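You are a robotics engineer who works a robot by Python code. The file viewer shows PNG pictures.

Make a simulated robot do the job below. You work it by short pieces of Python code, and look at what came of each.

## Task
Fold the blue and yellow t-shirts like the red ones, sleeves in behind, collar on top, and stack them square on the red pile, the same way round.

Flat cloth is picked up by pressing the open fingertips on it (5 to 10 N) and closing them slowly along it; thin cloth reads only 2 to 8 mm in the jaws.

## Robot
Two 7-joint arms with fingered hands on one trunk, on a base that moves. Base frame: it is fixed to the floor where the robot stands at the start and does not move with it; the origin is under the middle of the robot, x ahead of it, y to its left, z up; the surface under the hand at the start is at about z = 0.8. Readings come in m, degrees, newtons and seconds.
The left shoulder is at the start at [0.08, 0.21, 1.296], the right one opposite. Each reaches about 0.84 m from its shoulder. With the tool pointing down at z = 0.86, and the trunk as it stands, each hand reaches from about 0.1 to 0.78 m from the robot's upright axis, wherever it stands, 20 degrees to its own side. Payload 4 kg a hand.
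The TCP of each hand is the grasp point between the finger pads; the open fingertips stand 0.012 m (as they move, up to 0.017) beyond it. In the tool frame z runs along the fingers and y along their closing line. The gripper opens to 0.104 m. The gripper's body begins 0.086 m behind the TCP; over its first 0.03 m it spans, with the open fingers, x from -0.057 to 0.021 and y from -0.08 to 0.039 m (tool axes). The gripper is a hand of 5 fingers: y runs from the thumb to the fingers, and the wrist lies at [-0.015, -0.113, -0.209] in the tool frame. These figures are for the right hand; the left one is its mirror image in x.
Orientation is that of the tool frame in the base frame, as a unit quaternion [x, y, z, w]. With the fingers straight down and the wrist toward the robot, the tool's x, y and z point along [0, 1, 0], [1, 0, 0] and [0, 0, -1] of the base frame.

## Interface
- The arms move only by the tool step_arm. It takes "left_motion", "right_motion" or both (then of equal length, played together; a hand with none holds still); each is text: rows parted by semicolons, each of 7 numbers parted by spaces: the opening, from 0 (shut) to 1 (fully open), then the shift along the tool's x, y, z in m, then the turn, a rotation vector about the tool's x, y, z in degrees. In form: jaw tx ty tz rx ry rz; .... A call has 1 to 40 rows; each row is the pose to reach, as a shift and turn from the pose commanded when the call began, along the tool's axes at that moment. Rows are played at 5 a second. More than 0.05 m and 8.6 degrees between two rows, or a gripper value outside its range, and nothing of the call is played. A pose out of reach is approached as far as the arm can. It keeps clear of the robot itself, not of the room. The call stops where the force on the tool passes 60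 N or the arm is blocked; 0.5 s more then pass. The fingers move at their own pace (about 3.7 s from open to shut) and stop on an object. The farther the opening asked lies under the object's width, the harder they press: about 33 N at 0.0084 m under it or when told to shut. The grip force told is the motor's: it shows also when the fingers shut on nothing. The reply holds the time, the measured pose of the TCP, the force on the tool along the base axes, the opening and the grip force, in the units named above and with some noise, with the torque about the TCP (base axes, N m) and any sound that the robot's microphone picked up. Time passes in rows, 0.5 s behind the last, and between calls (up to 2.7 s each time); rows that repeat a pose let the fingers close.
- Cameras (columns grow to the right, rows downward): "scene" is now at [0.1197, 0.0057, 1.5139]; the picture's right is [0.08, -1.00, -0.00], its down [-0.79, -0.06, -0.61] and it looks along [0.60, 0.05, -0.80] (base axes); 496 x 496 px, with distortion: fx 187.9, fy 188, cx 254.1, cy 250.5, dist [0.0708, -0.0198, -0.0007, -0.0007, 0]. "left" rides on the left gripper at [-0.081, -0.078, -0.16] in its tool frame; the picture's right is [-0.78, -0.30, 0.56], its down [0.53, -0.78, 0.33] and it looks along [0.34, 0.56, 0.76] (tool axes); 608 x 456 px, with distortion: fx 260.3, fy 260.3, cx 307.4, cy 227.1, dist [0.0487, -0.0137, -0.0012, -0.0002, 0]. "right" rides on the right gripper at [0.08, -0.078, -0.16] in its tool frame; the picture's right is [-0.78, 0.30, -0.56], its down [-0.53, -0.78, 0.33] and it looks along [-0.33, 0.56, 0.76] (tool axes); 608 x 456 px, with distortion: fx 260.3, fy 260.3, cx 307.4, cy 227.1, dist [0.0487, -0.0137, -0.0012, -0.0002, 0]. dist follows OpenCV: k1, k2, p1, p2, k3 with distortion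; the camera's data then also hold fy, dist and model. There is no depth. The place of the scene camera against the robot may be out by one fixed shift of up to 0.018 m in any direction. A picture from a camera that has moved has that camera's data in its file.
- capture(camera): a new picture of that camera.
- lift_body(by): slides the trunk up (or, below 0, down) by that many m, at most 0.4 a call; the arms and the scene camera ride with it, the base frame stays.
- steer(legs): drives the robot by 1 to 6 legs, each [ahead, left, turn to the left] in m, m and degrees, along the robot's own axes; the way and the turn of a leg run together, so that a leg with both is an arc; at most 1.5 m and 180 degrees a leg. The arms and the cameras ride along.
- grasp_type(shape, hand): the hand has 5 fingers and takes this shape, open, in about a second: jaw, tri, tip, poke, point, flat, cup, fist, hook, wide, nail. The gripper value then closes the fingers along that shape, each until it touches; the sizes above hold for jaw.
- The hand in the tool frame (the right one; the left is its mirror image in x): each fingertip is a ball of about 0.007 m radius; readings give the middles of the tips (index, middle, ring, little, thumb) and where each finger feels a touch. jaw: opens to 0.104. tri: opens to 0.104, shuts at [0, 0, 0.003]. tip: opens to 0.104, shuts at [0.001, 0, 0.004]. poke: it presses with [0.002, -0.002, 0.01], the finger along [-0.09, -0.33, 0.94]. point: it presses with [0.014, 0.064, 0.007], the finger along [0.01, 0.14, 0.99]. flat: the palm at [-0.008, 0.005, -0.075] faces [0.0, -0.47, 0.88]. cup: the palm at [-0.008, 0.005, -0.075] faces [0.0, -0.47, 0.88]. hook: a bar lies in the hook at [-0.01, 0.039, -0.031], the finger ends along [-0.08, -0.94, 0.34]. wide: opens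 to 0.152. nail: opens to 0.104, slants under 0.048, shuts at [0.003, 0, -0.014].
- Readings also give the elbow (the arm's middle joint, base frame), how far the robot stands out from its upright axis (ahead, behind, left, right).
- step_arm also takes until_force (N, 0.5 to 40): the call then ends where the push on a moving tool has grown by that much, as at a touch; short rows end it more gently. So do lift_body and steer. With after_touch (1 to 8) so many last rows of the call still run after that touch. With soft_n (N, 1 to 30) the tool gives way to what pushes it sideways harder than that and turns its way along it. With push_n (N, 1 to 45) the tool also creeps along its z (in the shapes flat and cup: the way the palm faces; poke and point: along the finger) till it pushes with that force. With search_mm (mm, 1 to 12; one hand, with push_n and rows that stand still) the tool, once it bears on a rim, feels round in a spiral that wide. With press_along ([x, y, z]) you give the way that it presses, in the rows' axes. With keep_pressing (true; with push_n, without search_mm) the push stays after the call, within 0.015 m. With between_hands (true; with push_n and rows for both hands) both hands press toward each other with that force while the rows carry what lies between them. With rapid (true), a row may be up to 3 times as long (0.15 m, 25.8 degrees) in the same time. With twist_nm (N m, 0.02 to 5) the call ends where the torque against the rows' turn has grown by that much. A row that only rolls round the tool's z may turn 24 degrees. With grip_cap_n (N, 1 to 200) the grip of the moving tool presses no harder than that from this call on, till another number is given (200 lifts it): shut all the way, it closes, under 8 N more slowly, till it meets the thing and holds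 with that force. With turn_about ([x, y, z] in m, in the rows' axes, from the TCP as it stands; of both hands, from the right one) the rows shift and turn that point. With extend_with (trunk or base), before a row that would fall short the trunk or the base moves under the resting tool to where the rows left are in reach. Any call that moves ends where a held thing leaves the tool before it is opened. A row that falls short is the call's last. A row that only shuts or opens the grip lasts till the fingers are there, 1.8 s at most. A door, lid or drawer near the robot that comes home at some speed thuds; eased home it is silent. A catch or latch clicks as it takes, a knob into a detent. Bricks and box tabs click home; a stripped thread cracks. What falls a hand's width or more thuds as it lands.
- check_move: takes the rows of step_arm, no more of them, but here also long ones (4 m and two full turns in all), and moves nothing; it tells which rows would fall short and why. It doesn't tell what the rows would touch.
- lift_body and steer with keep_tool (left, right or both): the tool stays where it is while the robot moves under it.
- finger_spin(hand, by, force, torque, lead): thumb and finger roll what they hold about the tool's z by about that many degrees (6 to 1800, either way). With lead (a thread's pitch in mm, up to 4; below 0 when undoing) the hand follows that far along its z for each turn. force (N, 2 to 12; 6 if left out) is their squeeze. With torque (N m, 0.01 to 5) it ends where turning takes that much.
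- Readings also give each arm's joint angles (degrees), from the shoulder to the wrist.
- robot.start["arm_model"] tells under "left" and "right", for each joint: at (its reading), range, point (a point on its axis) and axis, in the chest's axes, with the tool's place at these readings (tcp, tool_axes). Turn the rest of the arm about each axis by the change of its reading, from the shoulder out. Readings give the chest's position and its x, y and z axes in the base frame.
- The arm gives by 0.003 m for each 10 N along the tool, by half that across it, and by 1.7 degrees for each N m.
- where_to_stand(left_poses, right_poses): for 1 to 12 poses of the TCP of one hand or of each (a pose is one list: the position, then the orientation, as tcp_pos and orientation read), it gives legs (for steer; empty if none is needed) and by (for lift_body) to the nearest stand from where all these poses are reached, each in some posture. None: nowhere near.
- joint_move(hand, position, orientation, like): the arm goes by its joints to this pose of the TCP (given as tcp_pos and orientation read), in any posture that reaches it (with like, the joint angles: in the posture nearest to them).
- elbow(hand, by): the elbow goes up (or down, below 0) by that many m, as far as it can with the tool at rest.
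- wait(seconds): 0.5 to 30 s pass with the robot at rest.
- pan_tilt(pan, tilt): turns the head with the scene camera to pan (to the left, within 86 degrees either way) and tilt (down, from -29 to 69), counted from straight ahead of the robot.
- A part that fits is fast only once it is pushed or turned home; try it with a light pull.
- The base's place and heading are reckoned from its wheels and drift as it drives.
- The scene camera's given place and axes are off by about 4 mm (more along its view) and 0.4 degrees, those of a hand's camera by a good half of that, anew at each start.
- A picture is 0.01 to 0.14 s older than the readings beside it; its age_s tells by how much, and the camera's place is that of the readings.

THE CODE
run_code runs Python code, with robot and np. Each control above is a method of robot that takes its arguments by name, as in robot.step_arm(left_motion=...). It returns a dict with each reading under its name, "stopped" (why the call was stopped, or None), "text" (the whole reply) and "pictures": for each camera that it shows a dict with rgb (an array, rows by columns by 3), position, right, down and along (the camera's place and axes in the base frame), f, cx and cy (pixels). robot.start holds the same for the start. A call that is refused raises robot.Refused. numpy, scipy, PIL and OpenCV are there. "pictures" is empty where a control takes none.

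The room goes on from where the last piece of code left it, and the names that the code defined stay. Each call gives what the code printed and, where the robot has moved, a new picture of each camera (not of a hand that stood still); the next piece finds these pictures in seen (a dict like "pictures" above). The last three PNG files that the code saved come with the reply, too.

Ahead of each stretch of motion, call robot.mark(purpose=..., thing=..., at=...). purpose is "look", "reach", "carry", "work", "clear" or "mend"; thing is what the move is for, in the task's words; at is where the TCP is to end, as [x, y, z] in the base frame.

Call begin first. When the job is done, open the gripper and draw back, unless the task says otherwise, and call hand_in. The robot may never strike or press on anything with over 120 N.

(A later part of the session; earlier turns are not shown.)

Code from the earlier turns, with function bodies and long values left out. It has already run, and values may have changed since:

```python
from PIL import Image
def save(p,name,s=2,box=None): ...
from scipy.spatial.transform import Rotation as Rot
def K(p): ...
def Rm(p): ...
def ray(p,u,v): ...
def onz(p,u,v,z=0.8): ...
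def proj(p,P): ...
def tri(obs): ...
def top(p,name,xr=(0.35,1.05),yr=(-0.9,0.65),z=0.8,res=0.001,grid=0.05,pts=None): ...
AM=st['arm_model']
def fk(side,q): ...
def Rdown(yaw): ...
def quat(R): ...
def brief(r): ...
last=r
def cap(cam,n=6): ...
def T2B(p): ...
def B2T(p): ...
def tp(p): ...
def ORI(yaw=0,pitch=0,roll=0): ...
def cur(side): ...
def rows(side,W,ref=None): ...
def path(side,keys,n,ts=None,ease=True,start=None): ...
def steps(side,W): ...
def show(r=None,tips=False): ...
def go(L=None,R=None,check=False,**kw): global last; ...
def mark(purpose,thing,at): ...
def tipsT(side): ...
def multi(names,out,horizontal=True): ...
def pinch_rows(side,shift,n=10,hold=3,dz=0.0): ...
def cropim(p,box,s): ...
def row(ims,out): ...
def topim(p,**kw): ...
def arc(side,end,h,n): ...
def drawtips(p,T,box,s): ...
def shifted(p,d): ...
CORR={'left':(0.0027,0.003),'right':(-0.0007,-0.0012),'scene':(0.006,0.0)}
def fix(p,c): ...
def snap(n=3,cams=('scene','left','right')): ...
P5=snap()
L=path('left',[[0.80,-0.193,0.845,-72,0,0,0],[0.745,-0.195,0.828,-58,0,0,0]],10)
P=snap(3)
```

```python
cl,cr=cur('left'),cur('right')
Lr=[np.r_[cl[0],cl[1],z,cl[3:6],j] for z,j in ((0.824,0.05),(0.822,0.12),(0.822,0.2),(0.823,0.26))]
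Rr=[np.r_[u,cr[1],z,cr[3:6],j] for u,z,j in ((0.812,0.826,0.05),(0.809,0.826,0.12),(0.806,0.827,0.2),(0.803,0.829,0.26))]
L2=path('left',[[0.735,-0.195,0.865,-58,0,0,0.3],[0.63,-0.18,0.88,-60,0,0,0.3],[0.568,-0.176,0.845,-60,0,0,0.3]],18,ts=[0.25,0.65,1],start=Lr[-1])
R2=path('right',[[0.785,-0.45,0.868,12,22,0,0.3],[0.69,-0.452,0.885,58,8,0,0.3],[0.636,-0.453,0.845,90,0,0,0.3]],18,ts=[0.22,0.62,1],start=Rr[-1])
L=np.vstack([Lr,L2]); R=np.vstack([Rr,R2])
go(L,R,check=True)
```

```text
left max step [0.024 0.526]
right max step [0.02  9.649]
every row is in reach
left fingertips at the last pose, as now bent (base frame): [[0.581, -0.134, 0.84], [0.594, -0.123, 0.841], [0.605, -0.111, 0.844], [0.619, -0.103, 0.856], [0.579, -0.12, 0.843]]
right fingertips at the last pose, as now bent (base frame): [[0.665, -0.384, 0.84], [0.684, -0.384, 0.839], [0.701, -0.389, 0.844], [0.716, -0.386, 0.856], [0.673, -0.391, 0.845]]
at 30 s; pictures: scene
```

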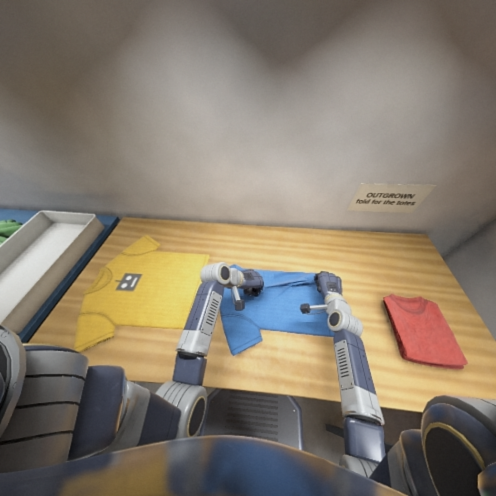

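```python
L2=path('left',[[0.735,-0.195,0.865,-58,0,0,0.3],[0.63,-0.18,0.88,-60,0,0,0.3],[0.568,-0.176,0.845,-60,0,0,0.3]],19,ts=[0.25,0.65,1],start=Lr[-1],ease=False)
R2=path('right',[[0.785,-0.45,0.868,14,22,0,0.3],[0.69,-0.452,0.885,58,8,0,0.3],[0.636,-0.453,0.845,90,0,0,0.3]],19,ts=[0.22,0.62,1],start=Rr[-1],ease=False)
mark('clear','blue t-shirt',Lr[-1]); go(Lr,Rr)
print(steps('right',R2))
mark('reach','blue t-shirt',L2[-1]); go(L2,R2); show()
P6=snap(3)
row([topim(P6['scene'],xr=(0.5,1.0),yr=(-0.56,0.05),z=0.805,res=0.0008)],'a.png')
row([topim(P6['left'],xr=(0.5,0.72),yr=(-0.3,-0.06),z=0.804,res=0.0003,pts=tipsT('left')),topim(P6['right'],xr=(0.55,0.77),yr=(-0.55,-0.31),z=0.803,res=0.0003,pts=tipsT('right'))],'b.png')
```

```text
(np.float64(0.015084775175941676), np.float64(6.7088781224159035))
t 36.1 stopped None
left [ 0.5674 -0.1761  0.8451] [-59.8   0.3   0.1] F [0.2 0.6 0.5] open 0.03 grip 0.0 elbow [0.337 0.167 1.061] q [-74.2, -35.5, 26.0, 117.4, 21.5, -48.1, -11.5]
right [ 0.6366 -0.4528  0.8451] [90.2 -0.2  0. ] F [ 0.6 -0.4 -0.1] open 0.0307 grip 0.1 elbow [ 0.394 -0.421  0.995] q [-4.4, 2.9, 33.6, 95.4, 33.1, -113.6, -109.7]
  >> left joints allow a turn about the tool's z of: [70.0, -110.0]
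  >> right joints allow a turn about the tool's z of: [110.0, 0.0]
at 36 s; pictures: scene, right, left, a.png, b.png
```

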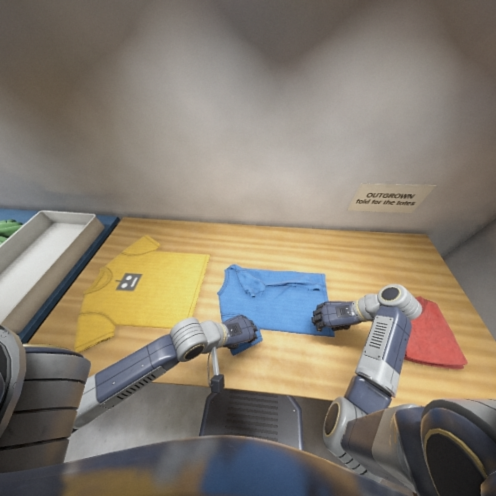

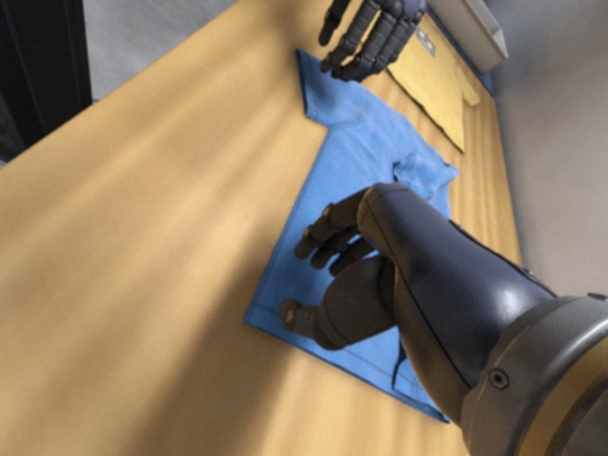

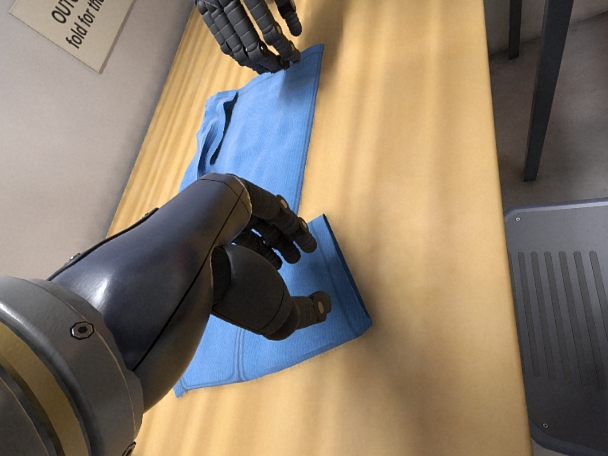

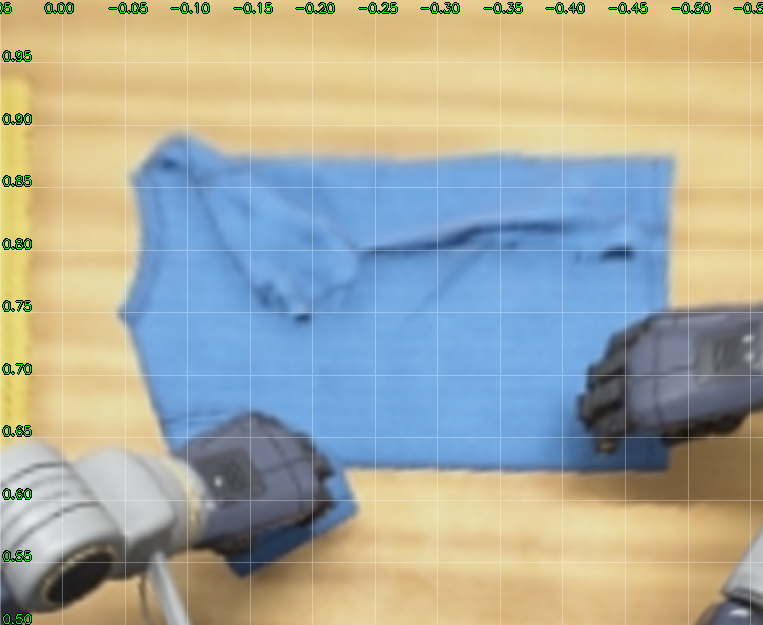

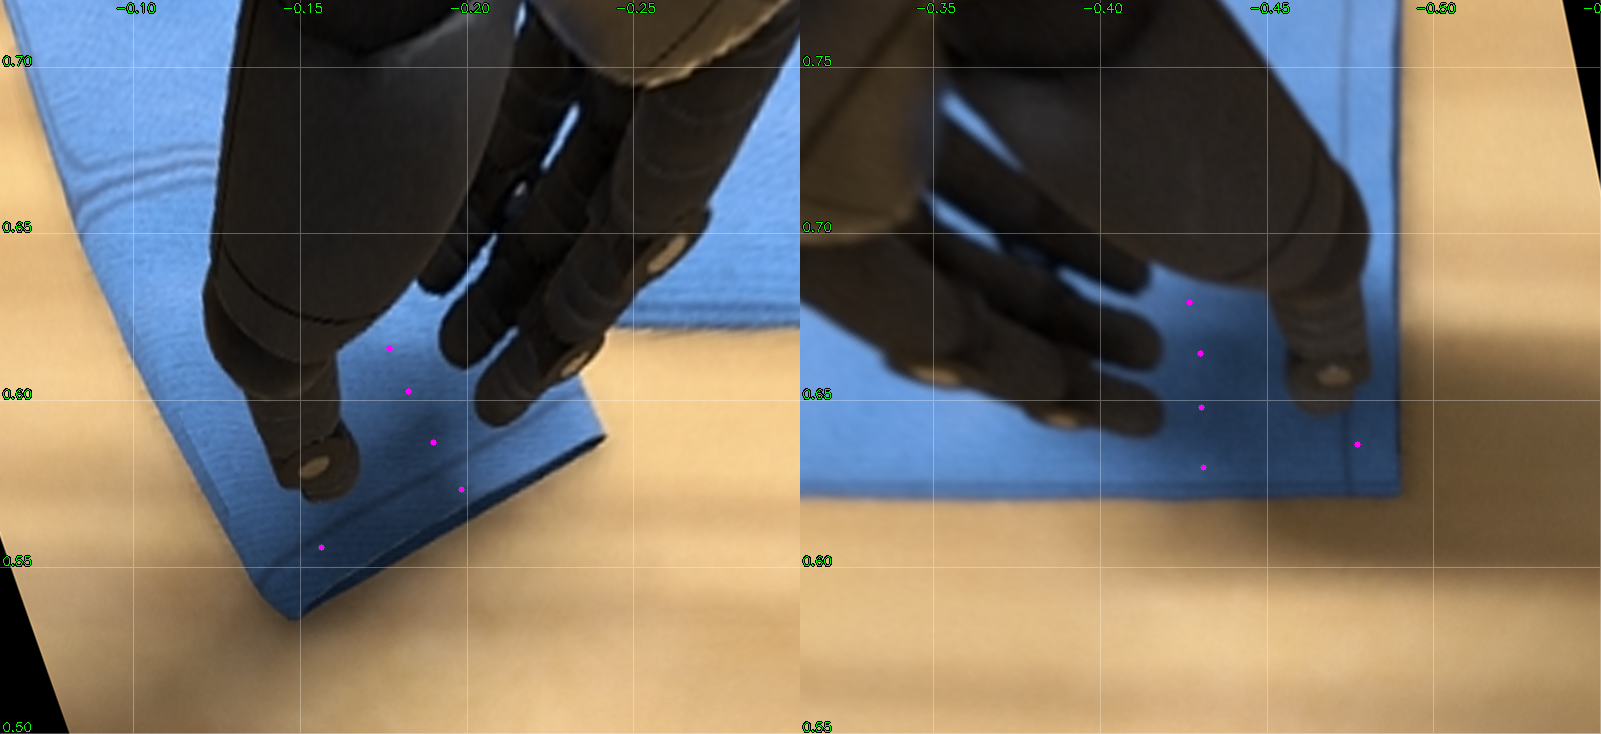

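```python
L=path('left',[[0.565,-0.178,0.8135,-60,0,0,0.3]],5); R=path('right',[[0.632,-0.453,0.8135,90,0,0,0.3]],5)
mark('reach','blue t-shirt',L[-1]); go(L,R); show()
mark('work','blue t-shirt',L[-1])
L=[cur('left')]*3+pinch_rows('left',(0,0),n=8,hold=2); R=[cur('right')]*3+pinch_rows('right',(0,0.016),n=8,hold=2)
go(L,R,push_n=6,grip_cap_n=12); show(tips=True)
P=snap(3,('left','right'))
row([cropim(P['left'],(220,170,430,380),3.6),cropim(P['right'],(180,170,390,380),3.6)],'a.png')
```

```text
t 37.5 stopped None
left [ 0.565  -0.1776  0.8143] [-59.8  -0.3  -0.1] F [-0.2  0.6  1. ] open 0.03 grip 0.0 elbow [0.337 0.163 1.058] q [-74.0, -34.4, 24.1, 111.6, 21.0, -43.8, -12.3]
right [ 0.6321 -0.4522  0.8137] [90.1 -0.2  0. ] F [-2.8 -0.3  0.1] open 0.0307 grip 0.1 elbow [ 0.383 -0.422  0.995] q [-4.5, 0.8, 33.1, 91.0, 33.2, -108.0, -112.7]
  >> left joints allow a turn about the tool's z of: [70.0, -120.0]
  >> right joints allow a turn about the tool's z of: [100.0, -10.0]
t 40.7 stopped None
left [ 0.5652 -0.1789  0.8126] [-59.9   0.1  -0.1] F [ 1.5 -1.4  5.5] open 0.0096 grip 11.9 elbow [0.338 0.163 1.058] q [-74.0, -34.4, 24.1, 111.1, 21.3, -42.8, -12.6]
   tips [[-0.0064, 0.0111, 0.0026], [0.0109, 0.011, 0.0015], [0.0267, 0.0079, 0.0006], [0.0432, 0.0096, -0.0115], [-0.0013, -0.0031, -0.0001]]
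right [ 0.632  -0.4366  0.8112] [90.   0.3 -0.1] F [-2.8 -0.5  7.7] open 0.0104 grip 12.1 elbow [ 0.375 -0.424  0.995] q [-6.1, -0.7, 31.3, 91.5, 35.1, -105.6, -110.1]
   tips [[0.0063, 0.008, 0.0027], [-0.0107, 0.0082, 0.002], [-0.0268, 0.0079, 0.0004], [-0.0431, 0.0106, -0.0122], [0.0013, -0.0057, -0.0002]]
  >> left_mean force: [1.0, -1.61, 5.99]
  >> right_mean force: [-1.73, -2.02, 7.4]
  >> left joints allow a turn about the tool's z of: [70.0, -120.0]
  >> right joints allow a turn about the tool's z of: [90.0, -20.0]
at 41 s; pictures: scene, right, left, a.png
```

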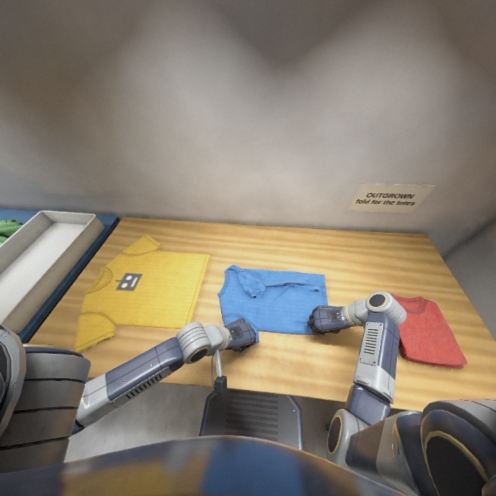

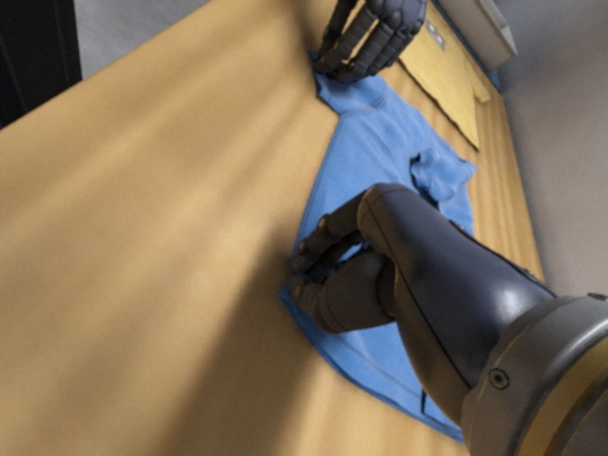

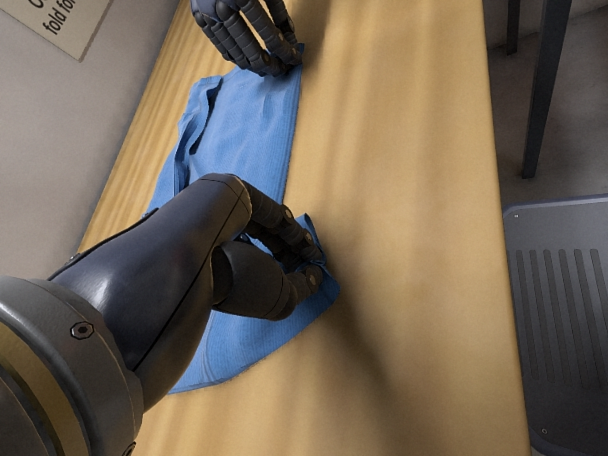

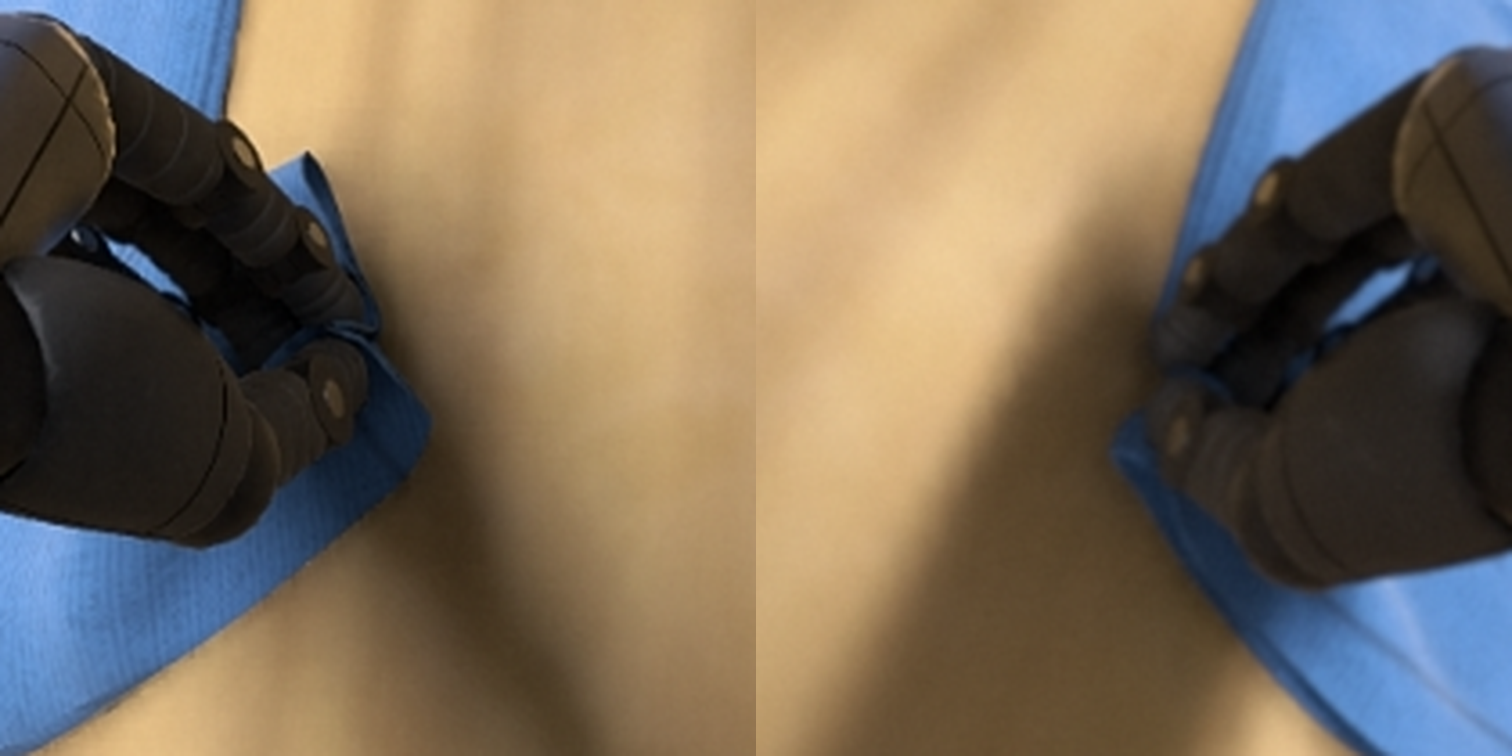

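```python
L=arc('left',[0.818,-0.182,0.832,-105,0,-18,0],0.095,18); R=arc('right',[0.752,-0.44,0.826,90,0,18,0],0.042,18)
go(L,R,check=True)
mark('work','blue t-shirt',L[-1])
go(L,R); show()
P=snap(3)
row([topim(P['scene'],xr=(0.55,1.0),yr=(-0.56,0.05),z=0.805,res=0.0007)],'a.png')
kw=dict(xr=(0.62,0.95),yr=(-0.54,-0.02),z=0.807,res=0.00065)
row([topim(P['left'],**kw),topim(P['right'],**kw)],'b.png')
```

```text
left max step [0.027 3.301]
right max step [0.013 1.234]
every row is in reach
left fingertips at the last pose, as now bent (base frame): [[0.822, -0.117, 0.826], [0.839, -0.118, 0.821], [0.855, -0.118, 0.819], [0.874, -0.123, 0.826], [0.831, -0.103, 0.827]]
right fingertips at the last pose, as now bent (base frame): [[0.781, -0.363, 0.821], [0.797, -0.362, 0.816], [0.814, -0.363, 0.814], [0.832, -0.359, 0.82], [0.788, -0.377, 0.822]]
t 49.6 stopped None
left [ 0.8187 -0.1822  0.8271] [-105.2   -0.3  -18. ] F [-0.8  0.6  1. ] open 0.0037 grip 11.9 elbow [ 0.642 -0.074  1.133] q [-11.5, 60.2, 40.0, 7.1, -4.1, -89.4, -100.3]
right [ 0.7516 -0.4408  0.8228] [90.1 -0.2 17.9] F [0.3 0.7 0.8] open 0.0056 grip 12.2 elbow [ 0.539 -0.469  1.033] q [15.0, 33.0, 1.6, 50.6, 31.4, -108.3, -96.6]
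  >> left joints allow a turn about the tool's z of: [0.0, -180.0]
  >> right joints allow a turn about the tool's z of: [250.0, -50.0]
at 50 s; pictures: scene, right, left, a.png, b.png
```

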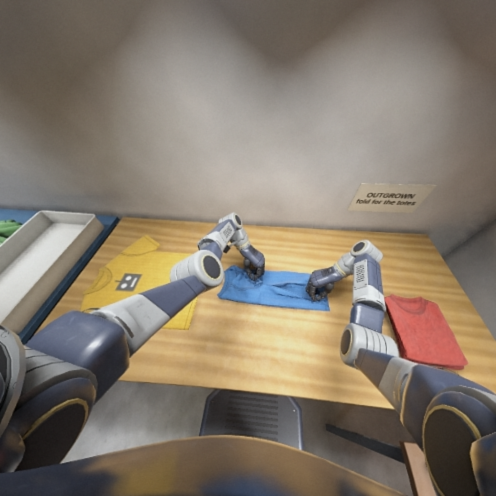

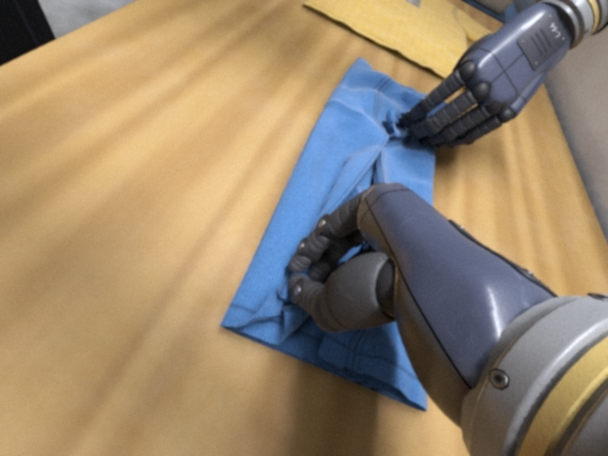

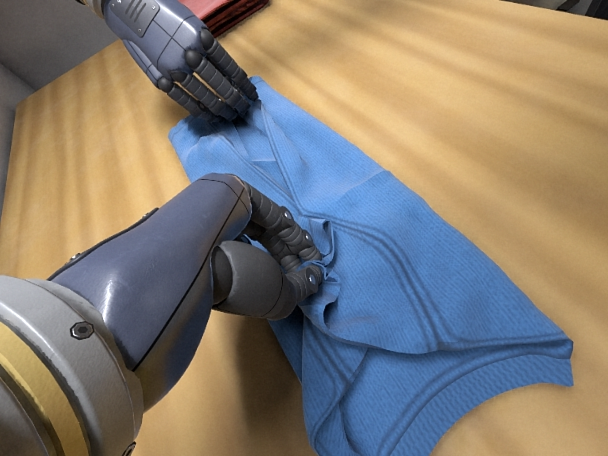

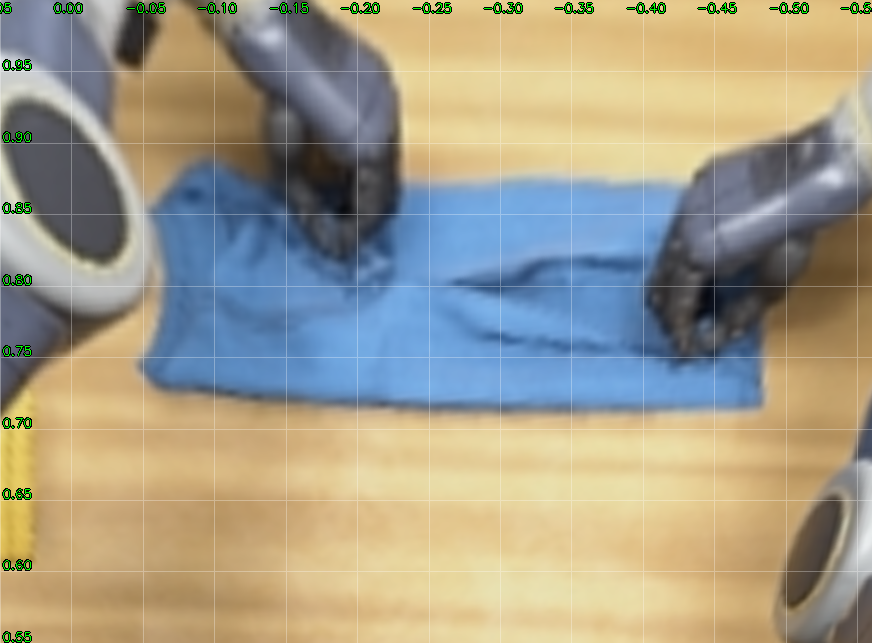

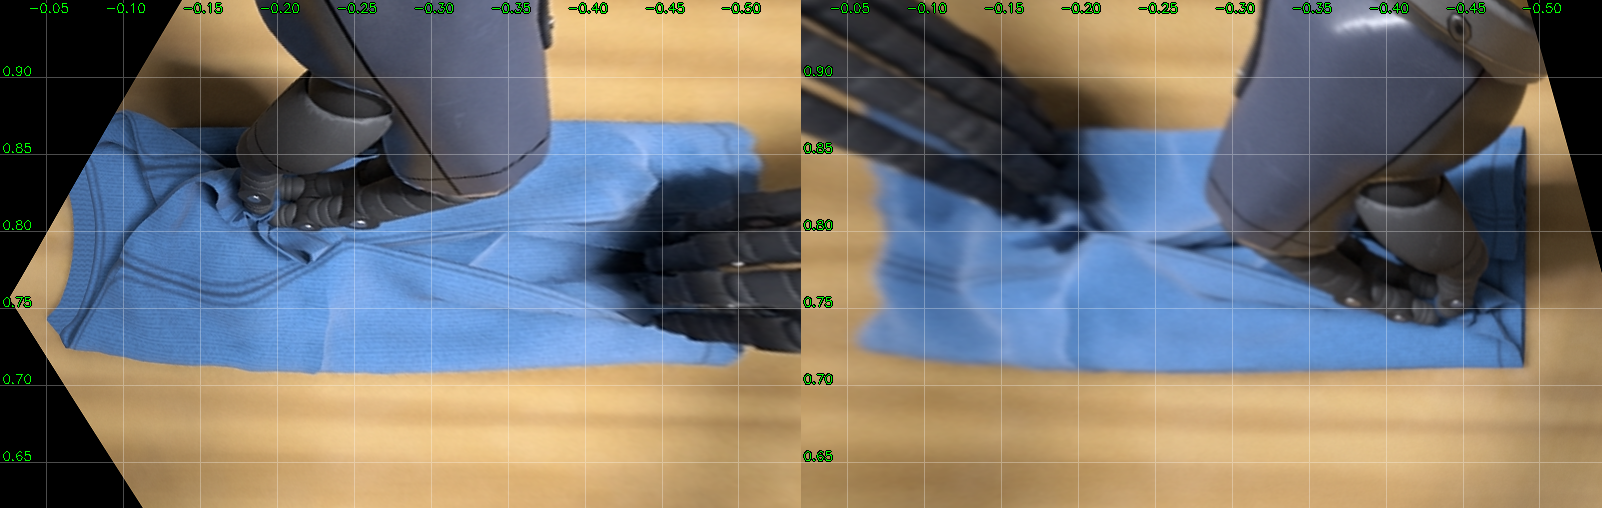

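```python
L=path('left',[[0.765,-0.182,0.875,-98,0,-10,0],[0.70,-0.18,0.895,-90,0,-5,0],[0.745,-0.18,0.875,-95,0,-8,0],[0.783,-0.178,0.83,-100,0,-14,0]],18,ts=[0.25,0.52,0.76,1])
R=path('right',[[0.725,-0.441,0.843,90,0,14,0],[0.685,-0.442,0.850,90,0,10,0],[0.712,-0.443,0.843,90,0,14,0],[0.733,-0.445,0.824,90,0,18,0]],18,ts=[0.25,0.52,0.76,1])
mark('mend','blue t-shirt',L[-1])
go(L,R); show()
P=snap(3)
row([topim(P['scene'],xr=(0.55,1.0),yr=(-0.56,0.05),z=0.805,res=0.0007)],'a.png')
kw=dict(xr=(0.62,0.95),yr=(-0.54,-0.02),z=0.805,res=0.00065)
row([topim(P['left'],**kw),topim(P['right'],**kw)],'b.png')
```

```text
t 54.4 stopped None
left [ 0.7821 -0.1782  0.8305] [-99.8   0.1 -14.3] F [-0.1  3.2  0.2] open 0.0037 grip 12.0 elbow [ 0.568 -0.113  1.071] q [-26.3, 44.0, 47.1, 44.1, 1.7, -101.0, -100.0]
right [ 0.7332 -0.4447  0.824 ] [90.   0.  17.8] F [-1.4  0.8 -1.3] open 0.0056 grip 11.8 elbow [ 0.523 -0.467  1.025] q [16.1, 29.6, 1.7, 55.7, 31.5, -110.4, -96.8]
  >> left joints allow a turn about the tool's z of: [30.0, -200.0]
  >> right joints allow a turn about the tool's z of: [260.0, -80.0]
at 55 s; pictures: scene, right, left, a.png, b.png
```

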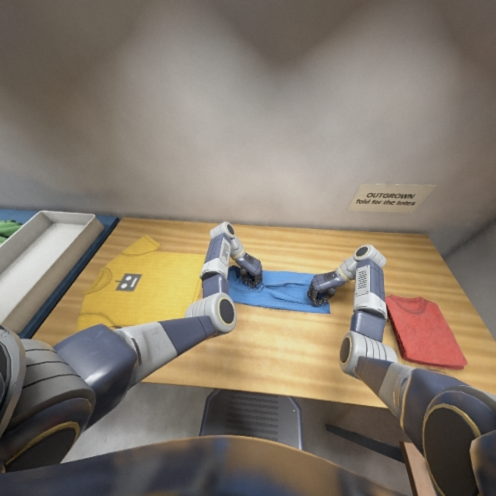

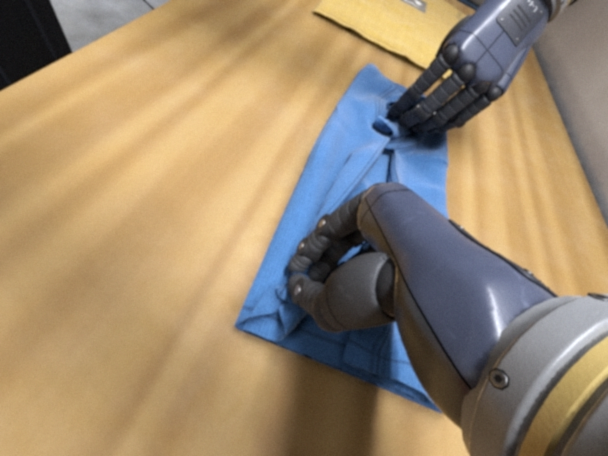

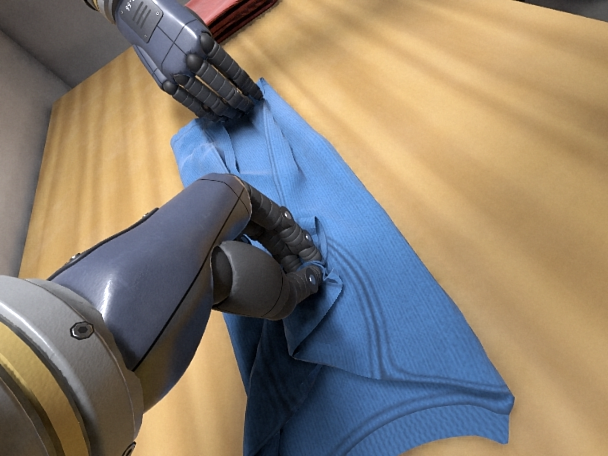

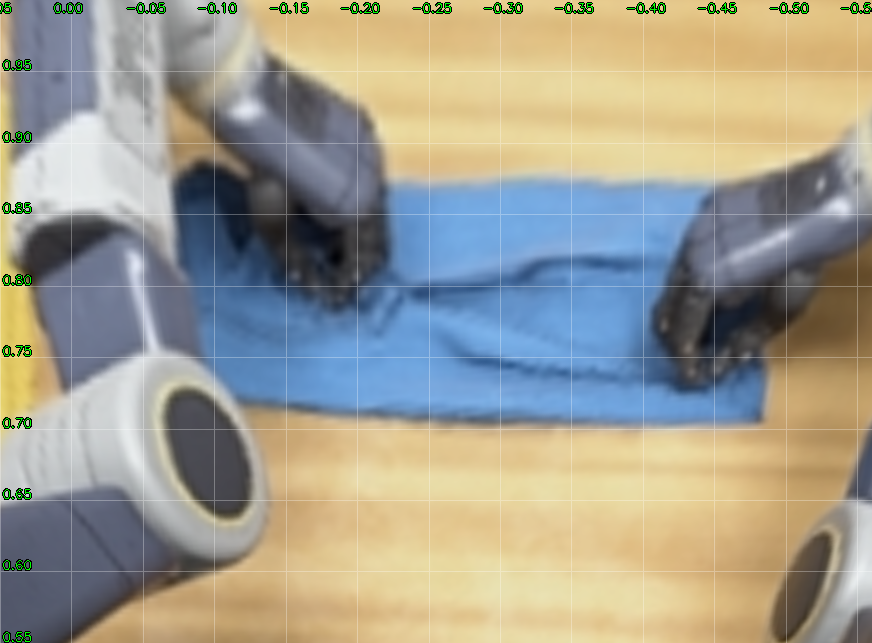

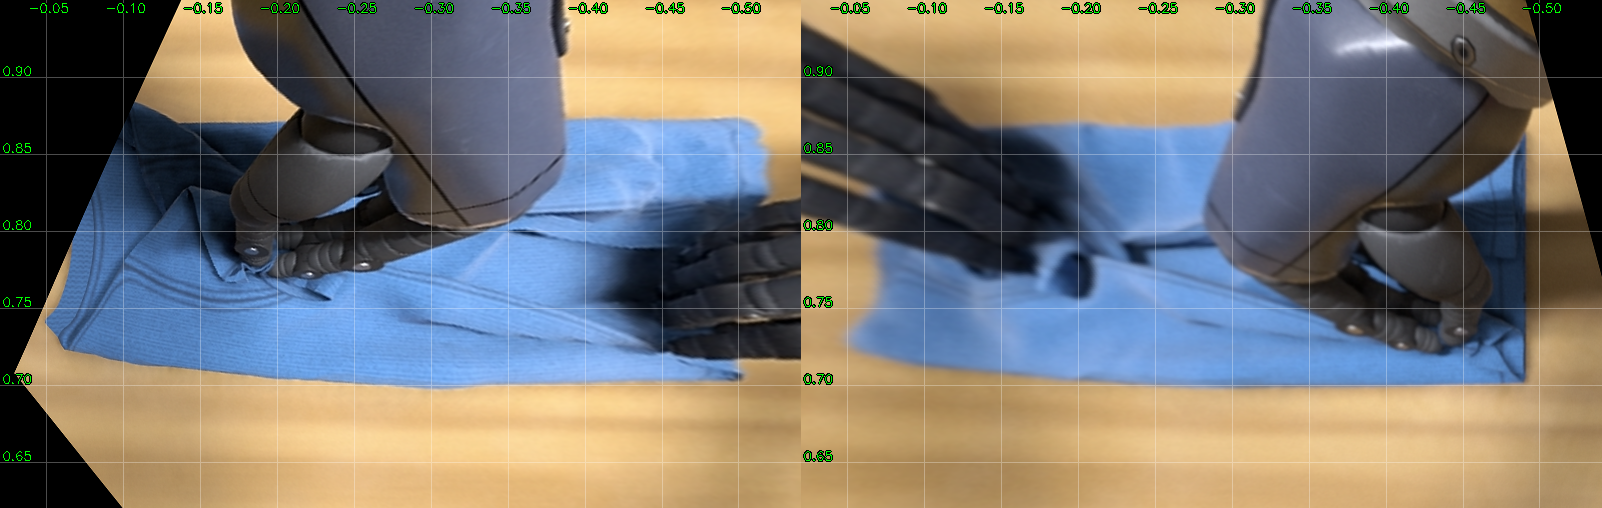

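```python
P7=P
base=B2T([last['robot x, y, heading'][0],last['robot x, y, heading'][1],0]); print('base',base,last['robot x, y, heading'],B2T(last['chest position']))
im=P6['right']['rgb'][0:180,0:140].astype(float); im=np.clip((im/255)**0.45*255,0,255).astype(np.uint8)
im2=P6['left']['rgb'][0:456,460:608].astype(float); im2=np.clip((im2/255)**0.6*255,0,255).astype(np.uint8)
row([Image.fromarray(im).resize((700,900),Image.LANCZOS),Image.fromarray(im2).resize((296,912),Image.LANCZOS)],'a.png')
for uv in [(87,2),(92,100),(60,2),(66,115),(10,2),(20,140)]:
    d=ray(P6['right'],*uv); o=P6['right']['position']; print(uv,d.round(3),'at v=-0.22',(o+d*(-0.22-o[1])/d[1]).round(3),'at v=-0.12',(o+d*(-0.12-o[1])/d[1]).round(3),'at v=-0.32',(o+d*(-0.32-o[1])/d[1]).round(3))
for uv in [(40,1),(54,39)]:
    d=ray(P7['right'],*uv); o=P7['right']['position']; print(uv,d.round(3),o)
print('leg foot',onz(P6['left'],530,180,0),onz(P6['left'],514,58,0))
for z in (0.15,0.2,0.25,0.3): print(z,'base',onz(P6['left'],505,213,z),onz(P6['left'],520,203,z),onz(P6['left'],607,198,z))
```

```text
base [ 0.31397471 -0.21976079  0.        ] [0.3326, -0.1904, 4.9] [ 0.32013085 -0.22273096  1.2957    ]
(87, 2) [-0.483  0.623 -0.615] at v=-0.22 [ 0.315 -0.22   0.699] at v=-0.12 [ 0.237 -0.12   0.6  ] at v=-0.32 [ 0.392 -0.32   0.798]
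(92, 100) [-0.395  0.498 -0.771] at v=-0.22 [ 0.309 -0.22   0.525] at v=-0.12 [ 0.23 -0.12  0.37] at v=-0.32 [ 0.389 -0.32   0.68 ]
(60, 2) [-0.514  0.583 -0.629] at v=-0.22 [ 0.282 -0.22   0.67 ] at v=-0.12 [ 0.193 -0.12   0.562] at v=-0.32 [ 0.37  -0.32   0.778]
(66, 115) [-0.415  0.433 -0.8  ] at v=-0.22 [ 0.258 -0.22   0.432] at v=-0.12 [ 0.163 -0.12   0.247] at v=-0.32 [ 0.354 -0.32   0.617]
(10, 2) [-0.564  0.512 -0.648] at v=-0.22 [ 0.214 -0.22   0.612] at v=-0.12 [ 0.104 -0.12   0.485] at v=-0.32 [ 0.324 -0.32   0.739]
(20, 140) [-0.442  0.325 -0.836] at v=-0.22 [ 0.133 -0.22   0.207] at v=-0.12 [-0.003 -0.12  -0.05 ] at v=-0.32 [ 0.269 -0.32   0.465]
(40, 1) [-0.703  0.559 -0.439] [ 0.70467737 -0.52229561  1.00097261]
(54, 39) [-0.682  0.534 -0.5  ] [ 0.70467737 -0.52229561  1.00097261]
leg foot [ 0.35466227 -0.65462977  0.        ] [ 0.35542862 -1.17658689  0.        ]
0.15 base [ 0.4296252  -0.48810676  0.15      ] [ 0.3960394  -0.51351873  0.15      ] [ 0.24196656 -0.50379751  0.15      ]
0.2 base [ 0.43118071 -0.46804111  0.2       ] [ 0.39956757 -0.4919605   0.2       ] [ 0.25454422 -0.48281026  0.2       ]
0.25 base [ 0.43273621 -0.44797546  0.25      ] [ 0.40309574 -0.47040228  0.25      ] [ 0.26712189 -0.46182301  0.25      ]
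0.3 base [ 0.43429172 -0.4279098   0.3       ] [ 0.40662391 -0.44884405  0.3       ] [ 0.27969955 -0.44083576  0.3       ]
at 55 s; pictures: a.png
```

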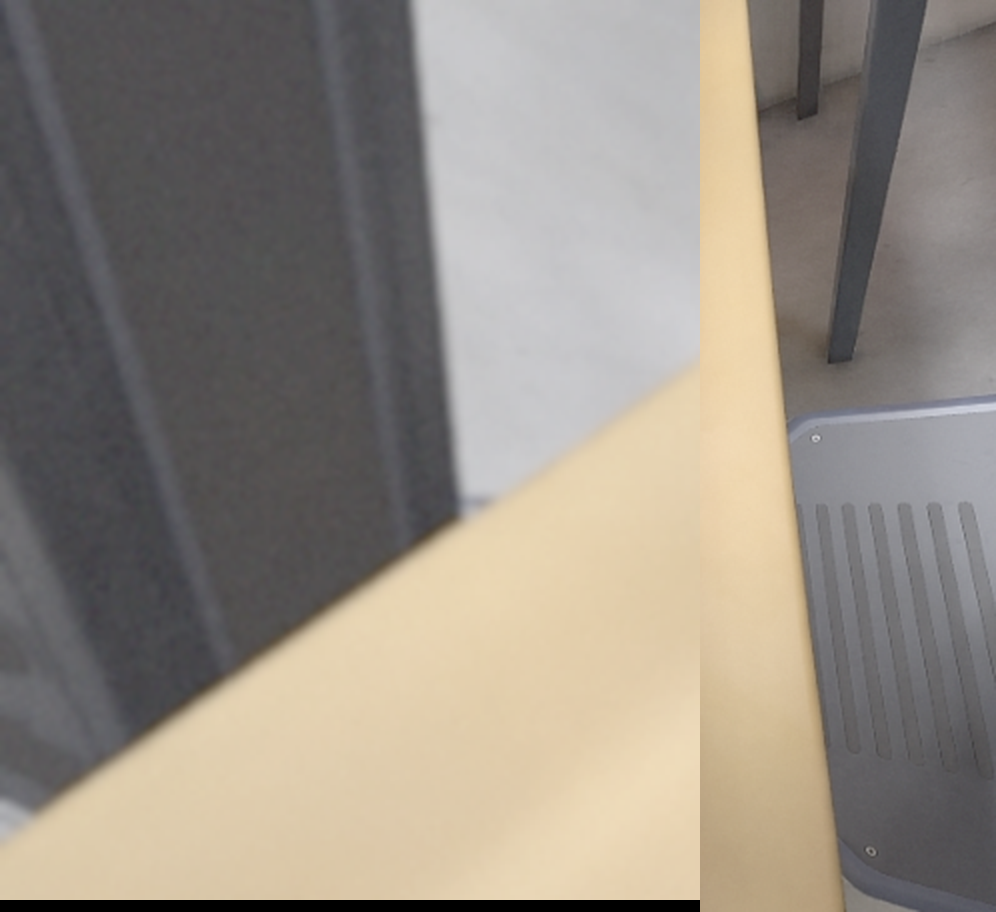

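```python
from scipy.optimize import least_squares
def ik(side,w,bp,q0,dz=0):
    # bp=(u,v,heading) in table axes
    Rb=Rot.from_euler('z',bp[2],degrees=True).as_matrix(); o=np.array([bp[0],bp[1],1.2957+dz])+Rb@np.array([0.005,0,0])
    pt=Rb.T@(np.array(w[:3])-o); Rt=Rb.T@ORI(*w[3:6])
    rg=np.array(AM[side]['range']); q0=np.clip(q0,rg[:,0]+1,rg[:,1]-1); mid=rg.mean(1); half=(rg[:,1]-rg[:,0])/2
    def f(q):
        p,R,_,_=fk(side,q)
        U,_,Vt=np.linalg.svd(R); R=U@Vt
        return np.r_[(p-pt)*100,Rot.from_matrix(Rt.T@R).as_rotvec()*30,0.25*((q-mid)/half)**5,(q-q0)*0.0007]
    s=least_squares(f,q0,bounds=(rg[:,0],rg[:,1]),max_nfev=60)
    p,R,pts,_=fk(side,s.x)
    return s.x,np.linalg.norm(p-pt),np.vstack([pts[[1,3,5]],p])@Rb.T+o
def segd(A,B):
    t=np.linspace(0,1,12)[:,None]
    a=np.vstack([A[i]+(A[i+1]-A[i])*t for i in range(len(A)-1)]); b=np.vstack([B[i]+(B[i+1]-B[i])*t for i in range(len(B)-1)])
    return np.linalg.norm(a[:,None]-b[None],axis=2).min()
def camp(side,w): return np.array(w[:3])+ORI(*w[3:6])@np.array([-0.081 if side=='left' else 0.08,-0.078,-0.16])
def test(seq,q=None,dz=0):
    q=q or {s:np.array(last[s+'_joint angles']) for s in ('left','right')}
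    for name,bp,l,r_ in seq:
        o={}
        for s,w in (('left',l),('right',r_)):
            q[s],e,o[s]=ik(s,w,bp,q[s],dz); print('%-10s %-5s err %.3f reach %.3f'%(name,s,e,np.linalg.norm(o[s][2]-o[s][0])),q[s].round(0),'elbow',o[s][1].round(2))
        print('           arms %.3f cams %.3f'%(segd(o['left'][:3],o['right'][:3]),np.linalg.norm(camp('left',l)-camp('right',r_))))
B1=(0.314,-0.22,-30); B2=(0.32,-0.29,-38)
test([('hem',B1,[0.85,-0.465,0.812,-85,0,0],[0.72,-0.465,0.812,45,0,0]),
('apex',B1,[0.85,-0.28,0.97,-80,10,0],[0.72,-0.28,0.97,40,0,0]),
('end',B1,[0.85,-0.09,0.83,-80,20,0],[0.72,-0.09,0.83,40,0,0]),
('fold',B1,[0.85,-0.27,0.815,-110,0,0],[0.72,-0.27,0.815,-55,0,0]),
('up',B1,[0.85,-0.15,1.06,-100,10,0],[0.72,-0.15,1.06,-45,10,0]),
('over',B2,[0.80,-0.70,1.06,-35,20,0],[0.80,-0.83,1.06,20,20,0]),
('down',B2,[0.585,-0.70,0.85,-30,35,0],[0.585,-0.83,0.85,22,35,0])])
```

```text
hem        left  err 0.000 reach 0.532 [-30.  42.  55.  48.   2. -65. -76.] elbow [ 0.57 -0.25  1.07]
hem        right err 0.000 reach 0.475 [ -6.  21. -11.  68.  37. -71. -66.] elbow [ 0.36 -0.48  1.01]
           arms 0.262 cams 0.169
apex       left  err 0.000 reach 0.379 [  -4.   24.   33.   94.   33. -101.  -67.] elbow [ 0.57 -0.15  1.02]
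apex       right err 0.000 reach 0.389 [-14.  31. -39.  92.  29. -79. -11.] elbow [ 0.41 -0.49  1.03]
           arms 0.251 cams 0.164
end        left  err 0.000 reach 0.491 [  51.   20.    7.   63.   52. -100. -106.] elbow [ 0.57 -0.05  1.01]
end        right err 0.000 reach 0.519 [-46.  38. -42.  53.  18. -48.  12.] elbow [ 0.45 -0.41  1.05]
           arms 0.145 cams 0.176
fold       left  err 0.000 reach 0.502 [ 43.  33. -46.  59.  60. -82. -89.] elbow [ 0.64 -0.03  1.04]
fold       right err 0.000 reach 0.520 [-63.  32.  -6.  52. -34. -87.  95.] elbow [ 0.4  -0.37  1.03]
           arms 0.134 cams 0.060
up         left  err 0.000 reach 0.410 [ 82.  66. -74.  87. 108. -86. -68.] elbow [0.64 0.15 1.17]
up         right err 0.000 reach 0.507 [ -91.   57.   23.   58.  -68. -101.   71.] elbow [ 0.39 -0.23  1.12]
           arms 0.081 cams 0.087
over       left  err 0.000 reach 0.444 [  5.  64. -73.  77.   8. -78.  70.] elbow [ 0.75 -0.3   1.16]
over       right err 0.000 reach 0.559 [ -5.  69.  46.  36.  14. -83. -79.] elbow [ 0.49 -0.64  1.18]
           arms 0.181 cams 0.106
down       left  err 0.000 reach 0.540 [-43.  35. -55.  45. -43. -83. 109.] elbow [ 0.56 -0.33  1.04]
down       right err 0.000 reach 0.556 [  22.   36.   30.   37.   51.  -94. -113.] elbow [ 0.34 -0.64  1.04]
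           arms 0.122 cams 0.122
at 55 s; pictures: none, as the robot has not moved
```

```python
cl,cr=cur('left'),cur('right')
Lr=[np.r_[cl[0]+du,cl[1],z,cl[3:6],j] for du,z,j in ((0.002,0.828,0.08),(0.005,0.826,0.14),(0.009,0.826,0.2),(0.014,0.827,0.26))]
Rr=[np.r_[cr[0]+du,cr[1],z,cr[3:6],j] for du,z,j in ((0.002,0.823,0.1),(0.005,0.823,0.16),(0.009,0.824,0.22),(0.014,0.825,0.28))]
L2=path('left',[[0.825,-0.176,0.86,-90,0,-8,0.34],[0.885,-0.13,0.90,-58,0,0,0.38]],11,ts=[0.4,1],start=Lr[-1])
R2=path('right',[[0.76,-0.447,0.858,80,0,10,0.34],[0.725,-0.465,0.88,48,0,0,0.38]],11,ts=[0.4,1],start=Rr[-1])
L=np.vstack([Lr,L2]); R=np.vstack([Rr,R2]); print(steps('left',L),steps('right',R))
mark('clear','blue t-shirt',L[-1]); go(L,R); show()
P8=snap(3)
row([topim(P8['scene'],xr=(0.55,1.0),yr=(-0.56,0.05),z=0.805,res=0.0007)],'a.png')
kw=dict(xr=(0.62,0.95),yr=(-0.54,-0.02),z=0.805,res=0.00065)
row([topim(P8['left'],**kw),topim(P8['right'],**kw)],'b.png')
```

```text
(np.float64(0.015713231218969538), np.float64(6.0268305287991515)) (np.float64(0.00874084228854496), np.float64(6.109651806945063))
t 58.0 stopped None
left [ 0.8851 -0.13    0.9007] [-58.1  -0.1   0.3] F [ 1.1 -0.2 -0.4] open 0.0377 grip 0.0 elbow [ 0.557 -0.133  1.071] q [-32.4, 44.0, 56.9, 67.8, 0.1, -85.5, -76.9]
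right [ 0.7251 -0.4651  0.8804] [47.8  0.1  0.1] F [-0.8  1.3 -1.8] open 0.0385 grip 0.1 elbow [ 0.404 -0.429  0.994] q [15.3, 4.9, 11.5, 100.0, 34.6, -92.8, -69.0]
  >> left joints allow a turn about the tool's z of: [70.0, -170.0]
  >> right joints allow a turn about the tool's z of: [140.0, -170.0]
at 58 s; pictures: scene, right, left, a.png, b.png
```

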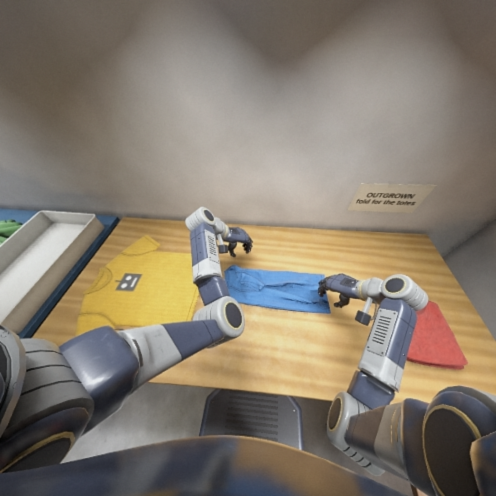

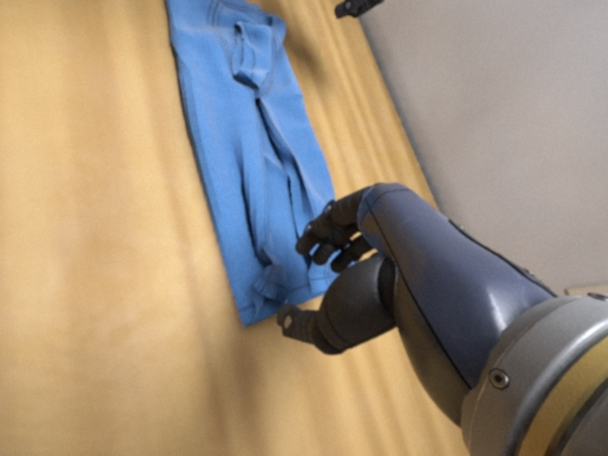

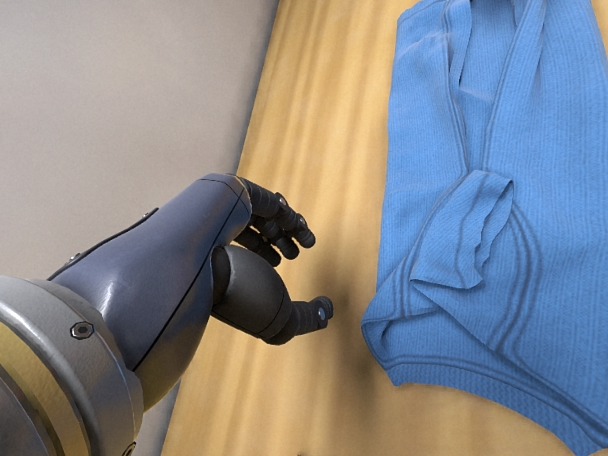

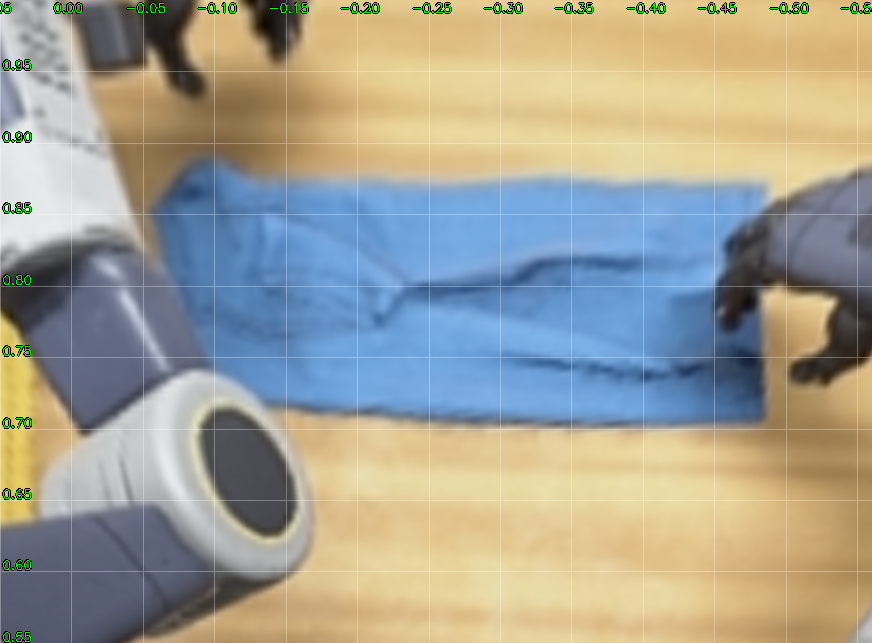

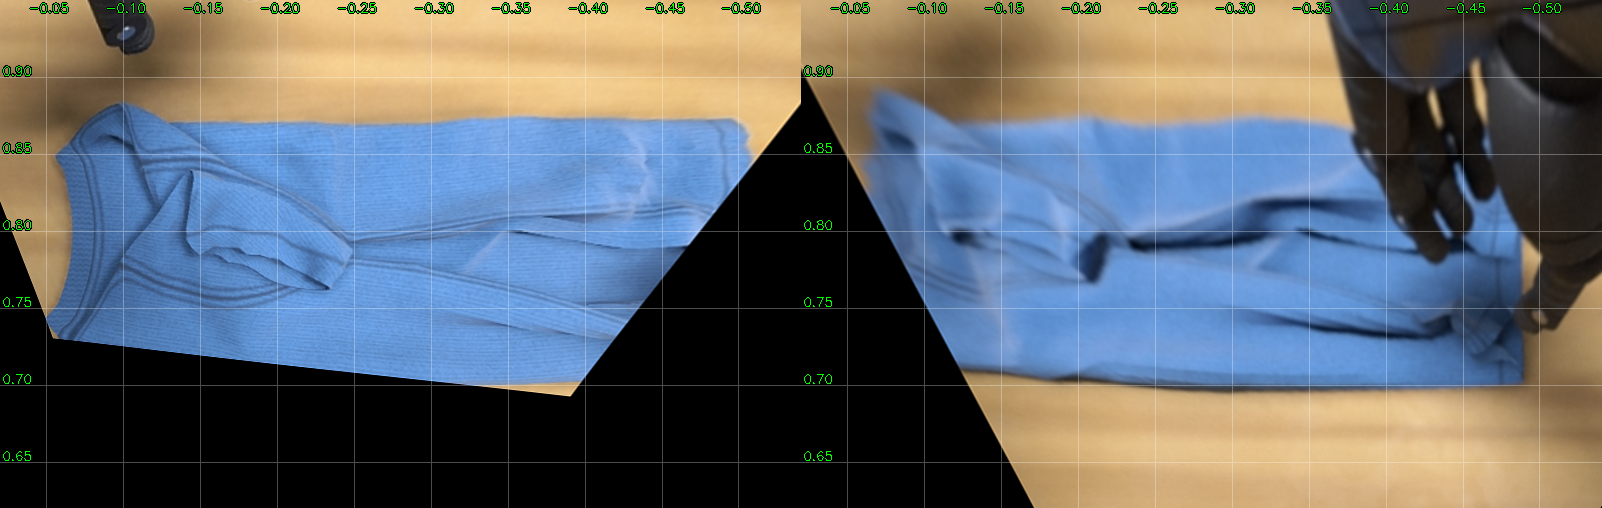

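```python
mark('reach','blue t-shirt hem',[0.855,-0.43,0.90])
last=robot.steer(legs=[[0,0,-30]],keep_tool='right'); show(); print(last['robot x, y, heading'])
P9=snap(3)
kw=dict(xr=(0.65,0.93),yr=(-0.55,-0.3),z=0.805,res=0.0004)
row([topim(P9['left'],pts=tipsT('left'),**kw),topim(P9['right'],pts=tipsT('right'),**kw)],'b.png')
row([topim(P9['scene'],xr=(0.5,1.0),yr=(-0.95,0.05),z=0.805,res=0.0008)],'a.png')
```

```text
t 62.8 stopped None
left [ 0.8531 -0.4311  0.9004] [-88.7  -0.2   0.4] F [ 0.7 -0.9 -0.4] open 0.0377 grip 0.1 elbow [ 0.568 -0.268  1.071] q [-32.5, 43.9, 56.9, 68.0, 0.2, -85.6, -77.0]
right [ 0.7227 -0.4682  0.8802] [47.2 -0.3  0.1] F [-1.   1.8 -2. ] open 0.0385 grip 0.1 elbow [ 0.375 -0.484  1.013] q [-8.7, 24.0, -6.5, 77.5, 34.9, -83.4, -61.0]
[0.3335, -0.1921, -25.0]
at 63 s; pictures: scene, right, left, b.png, a.png
```

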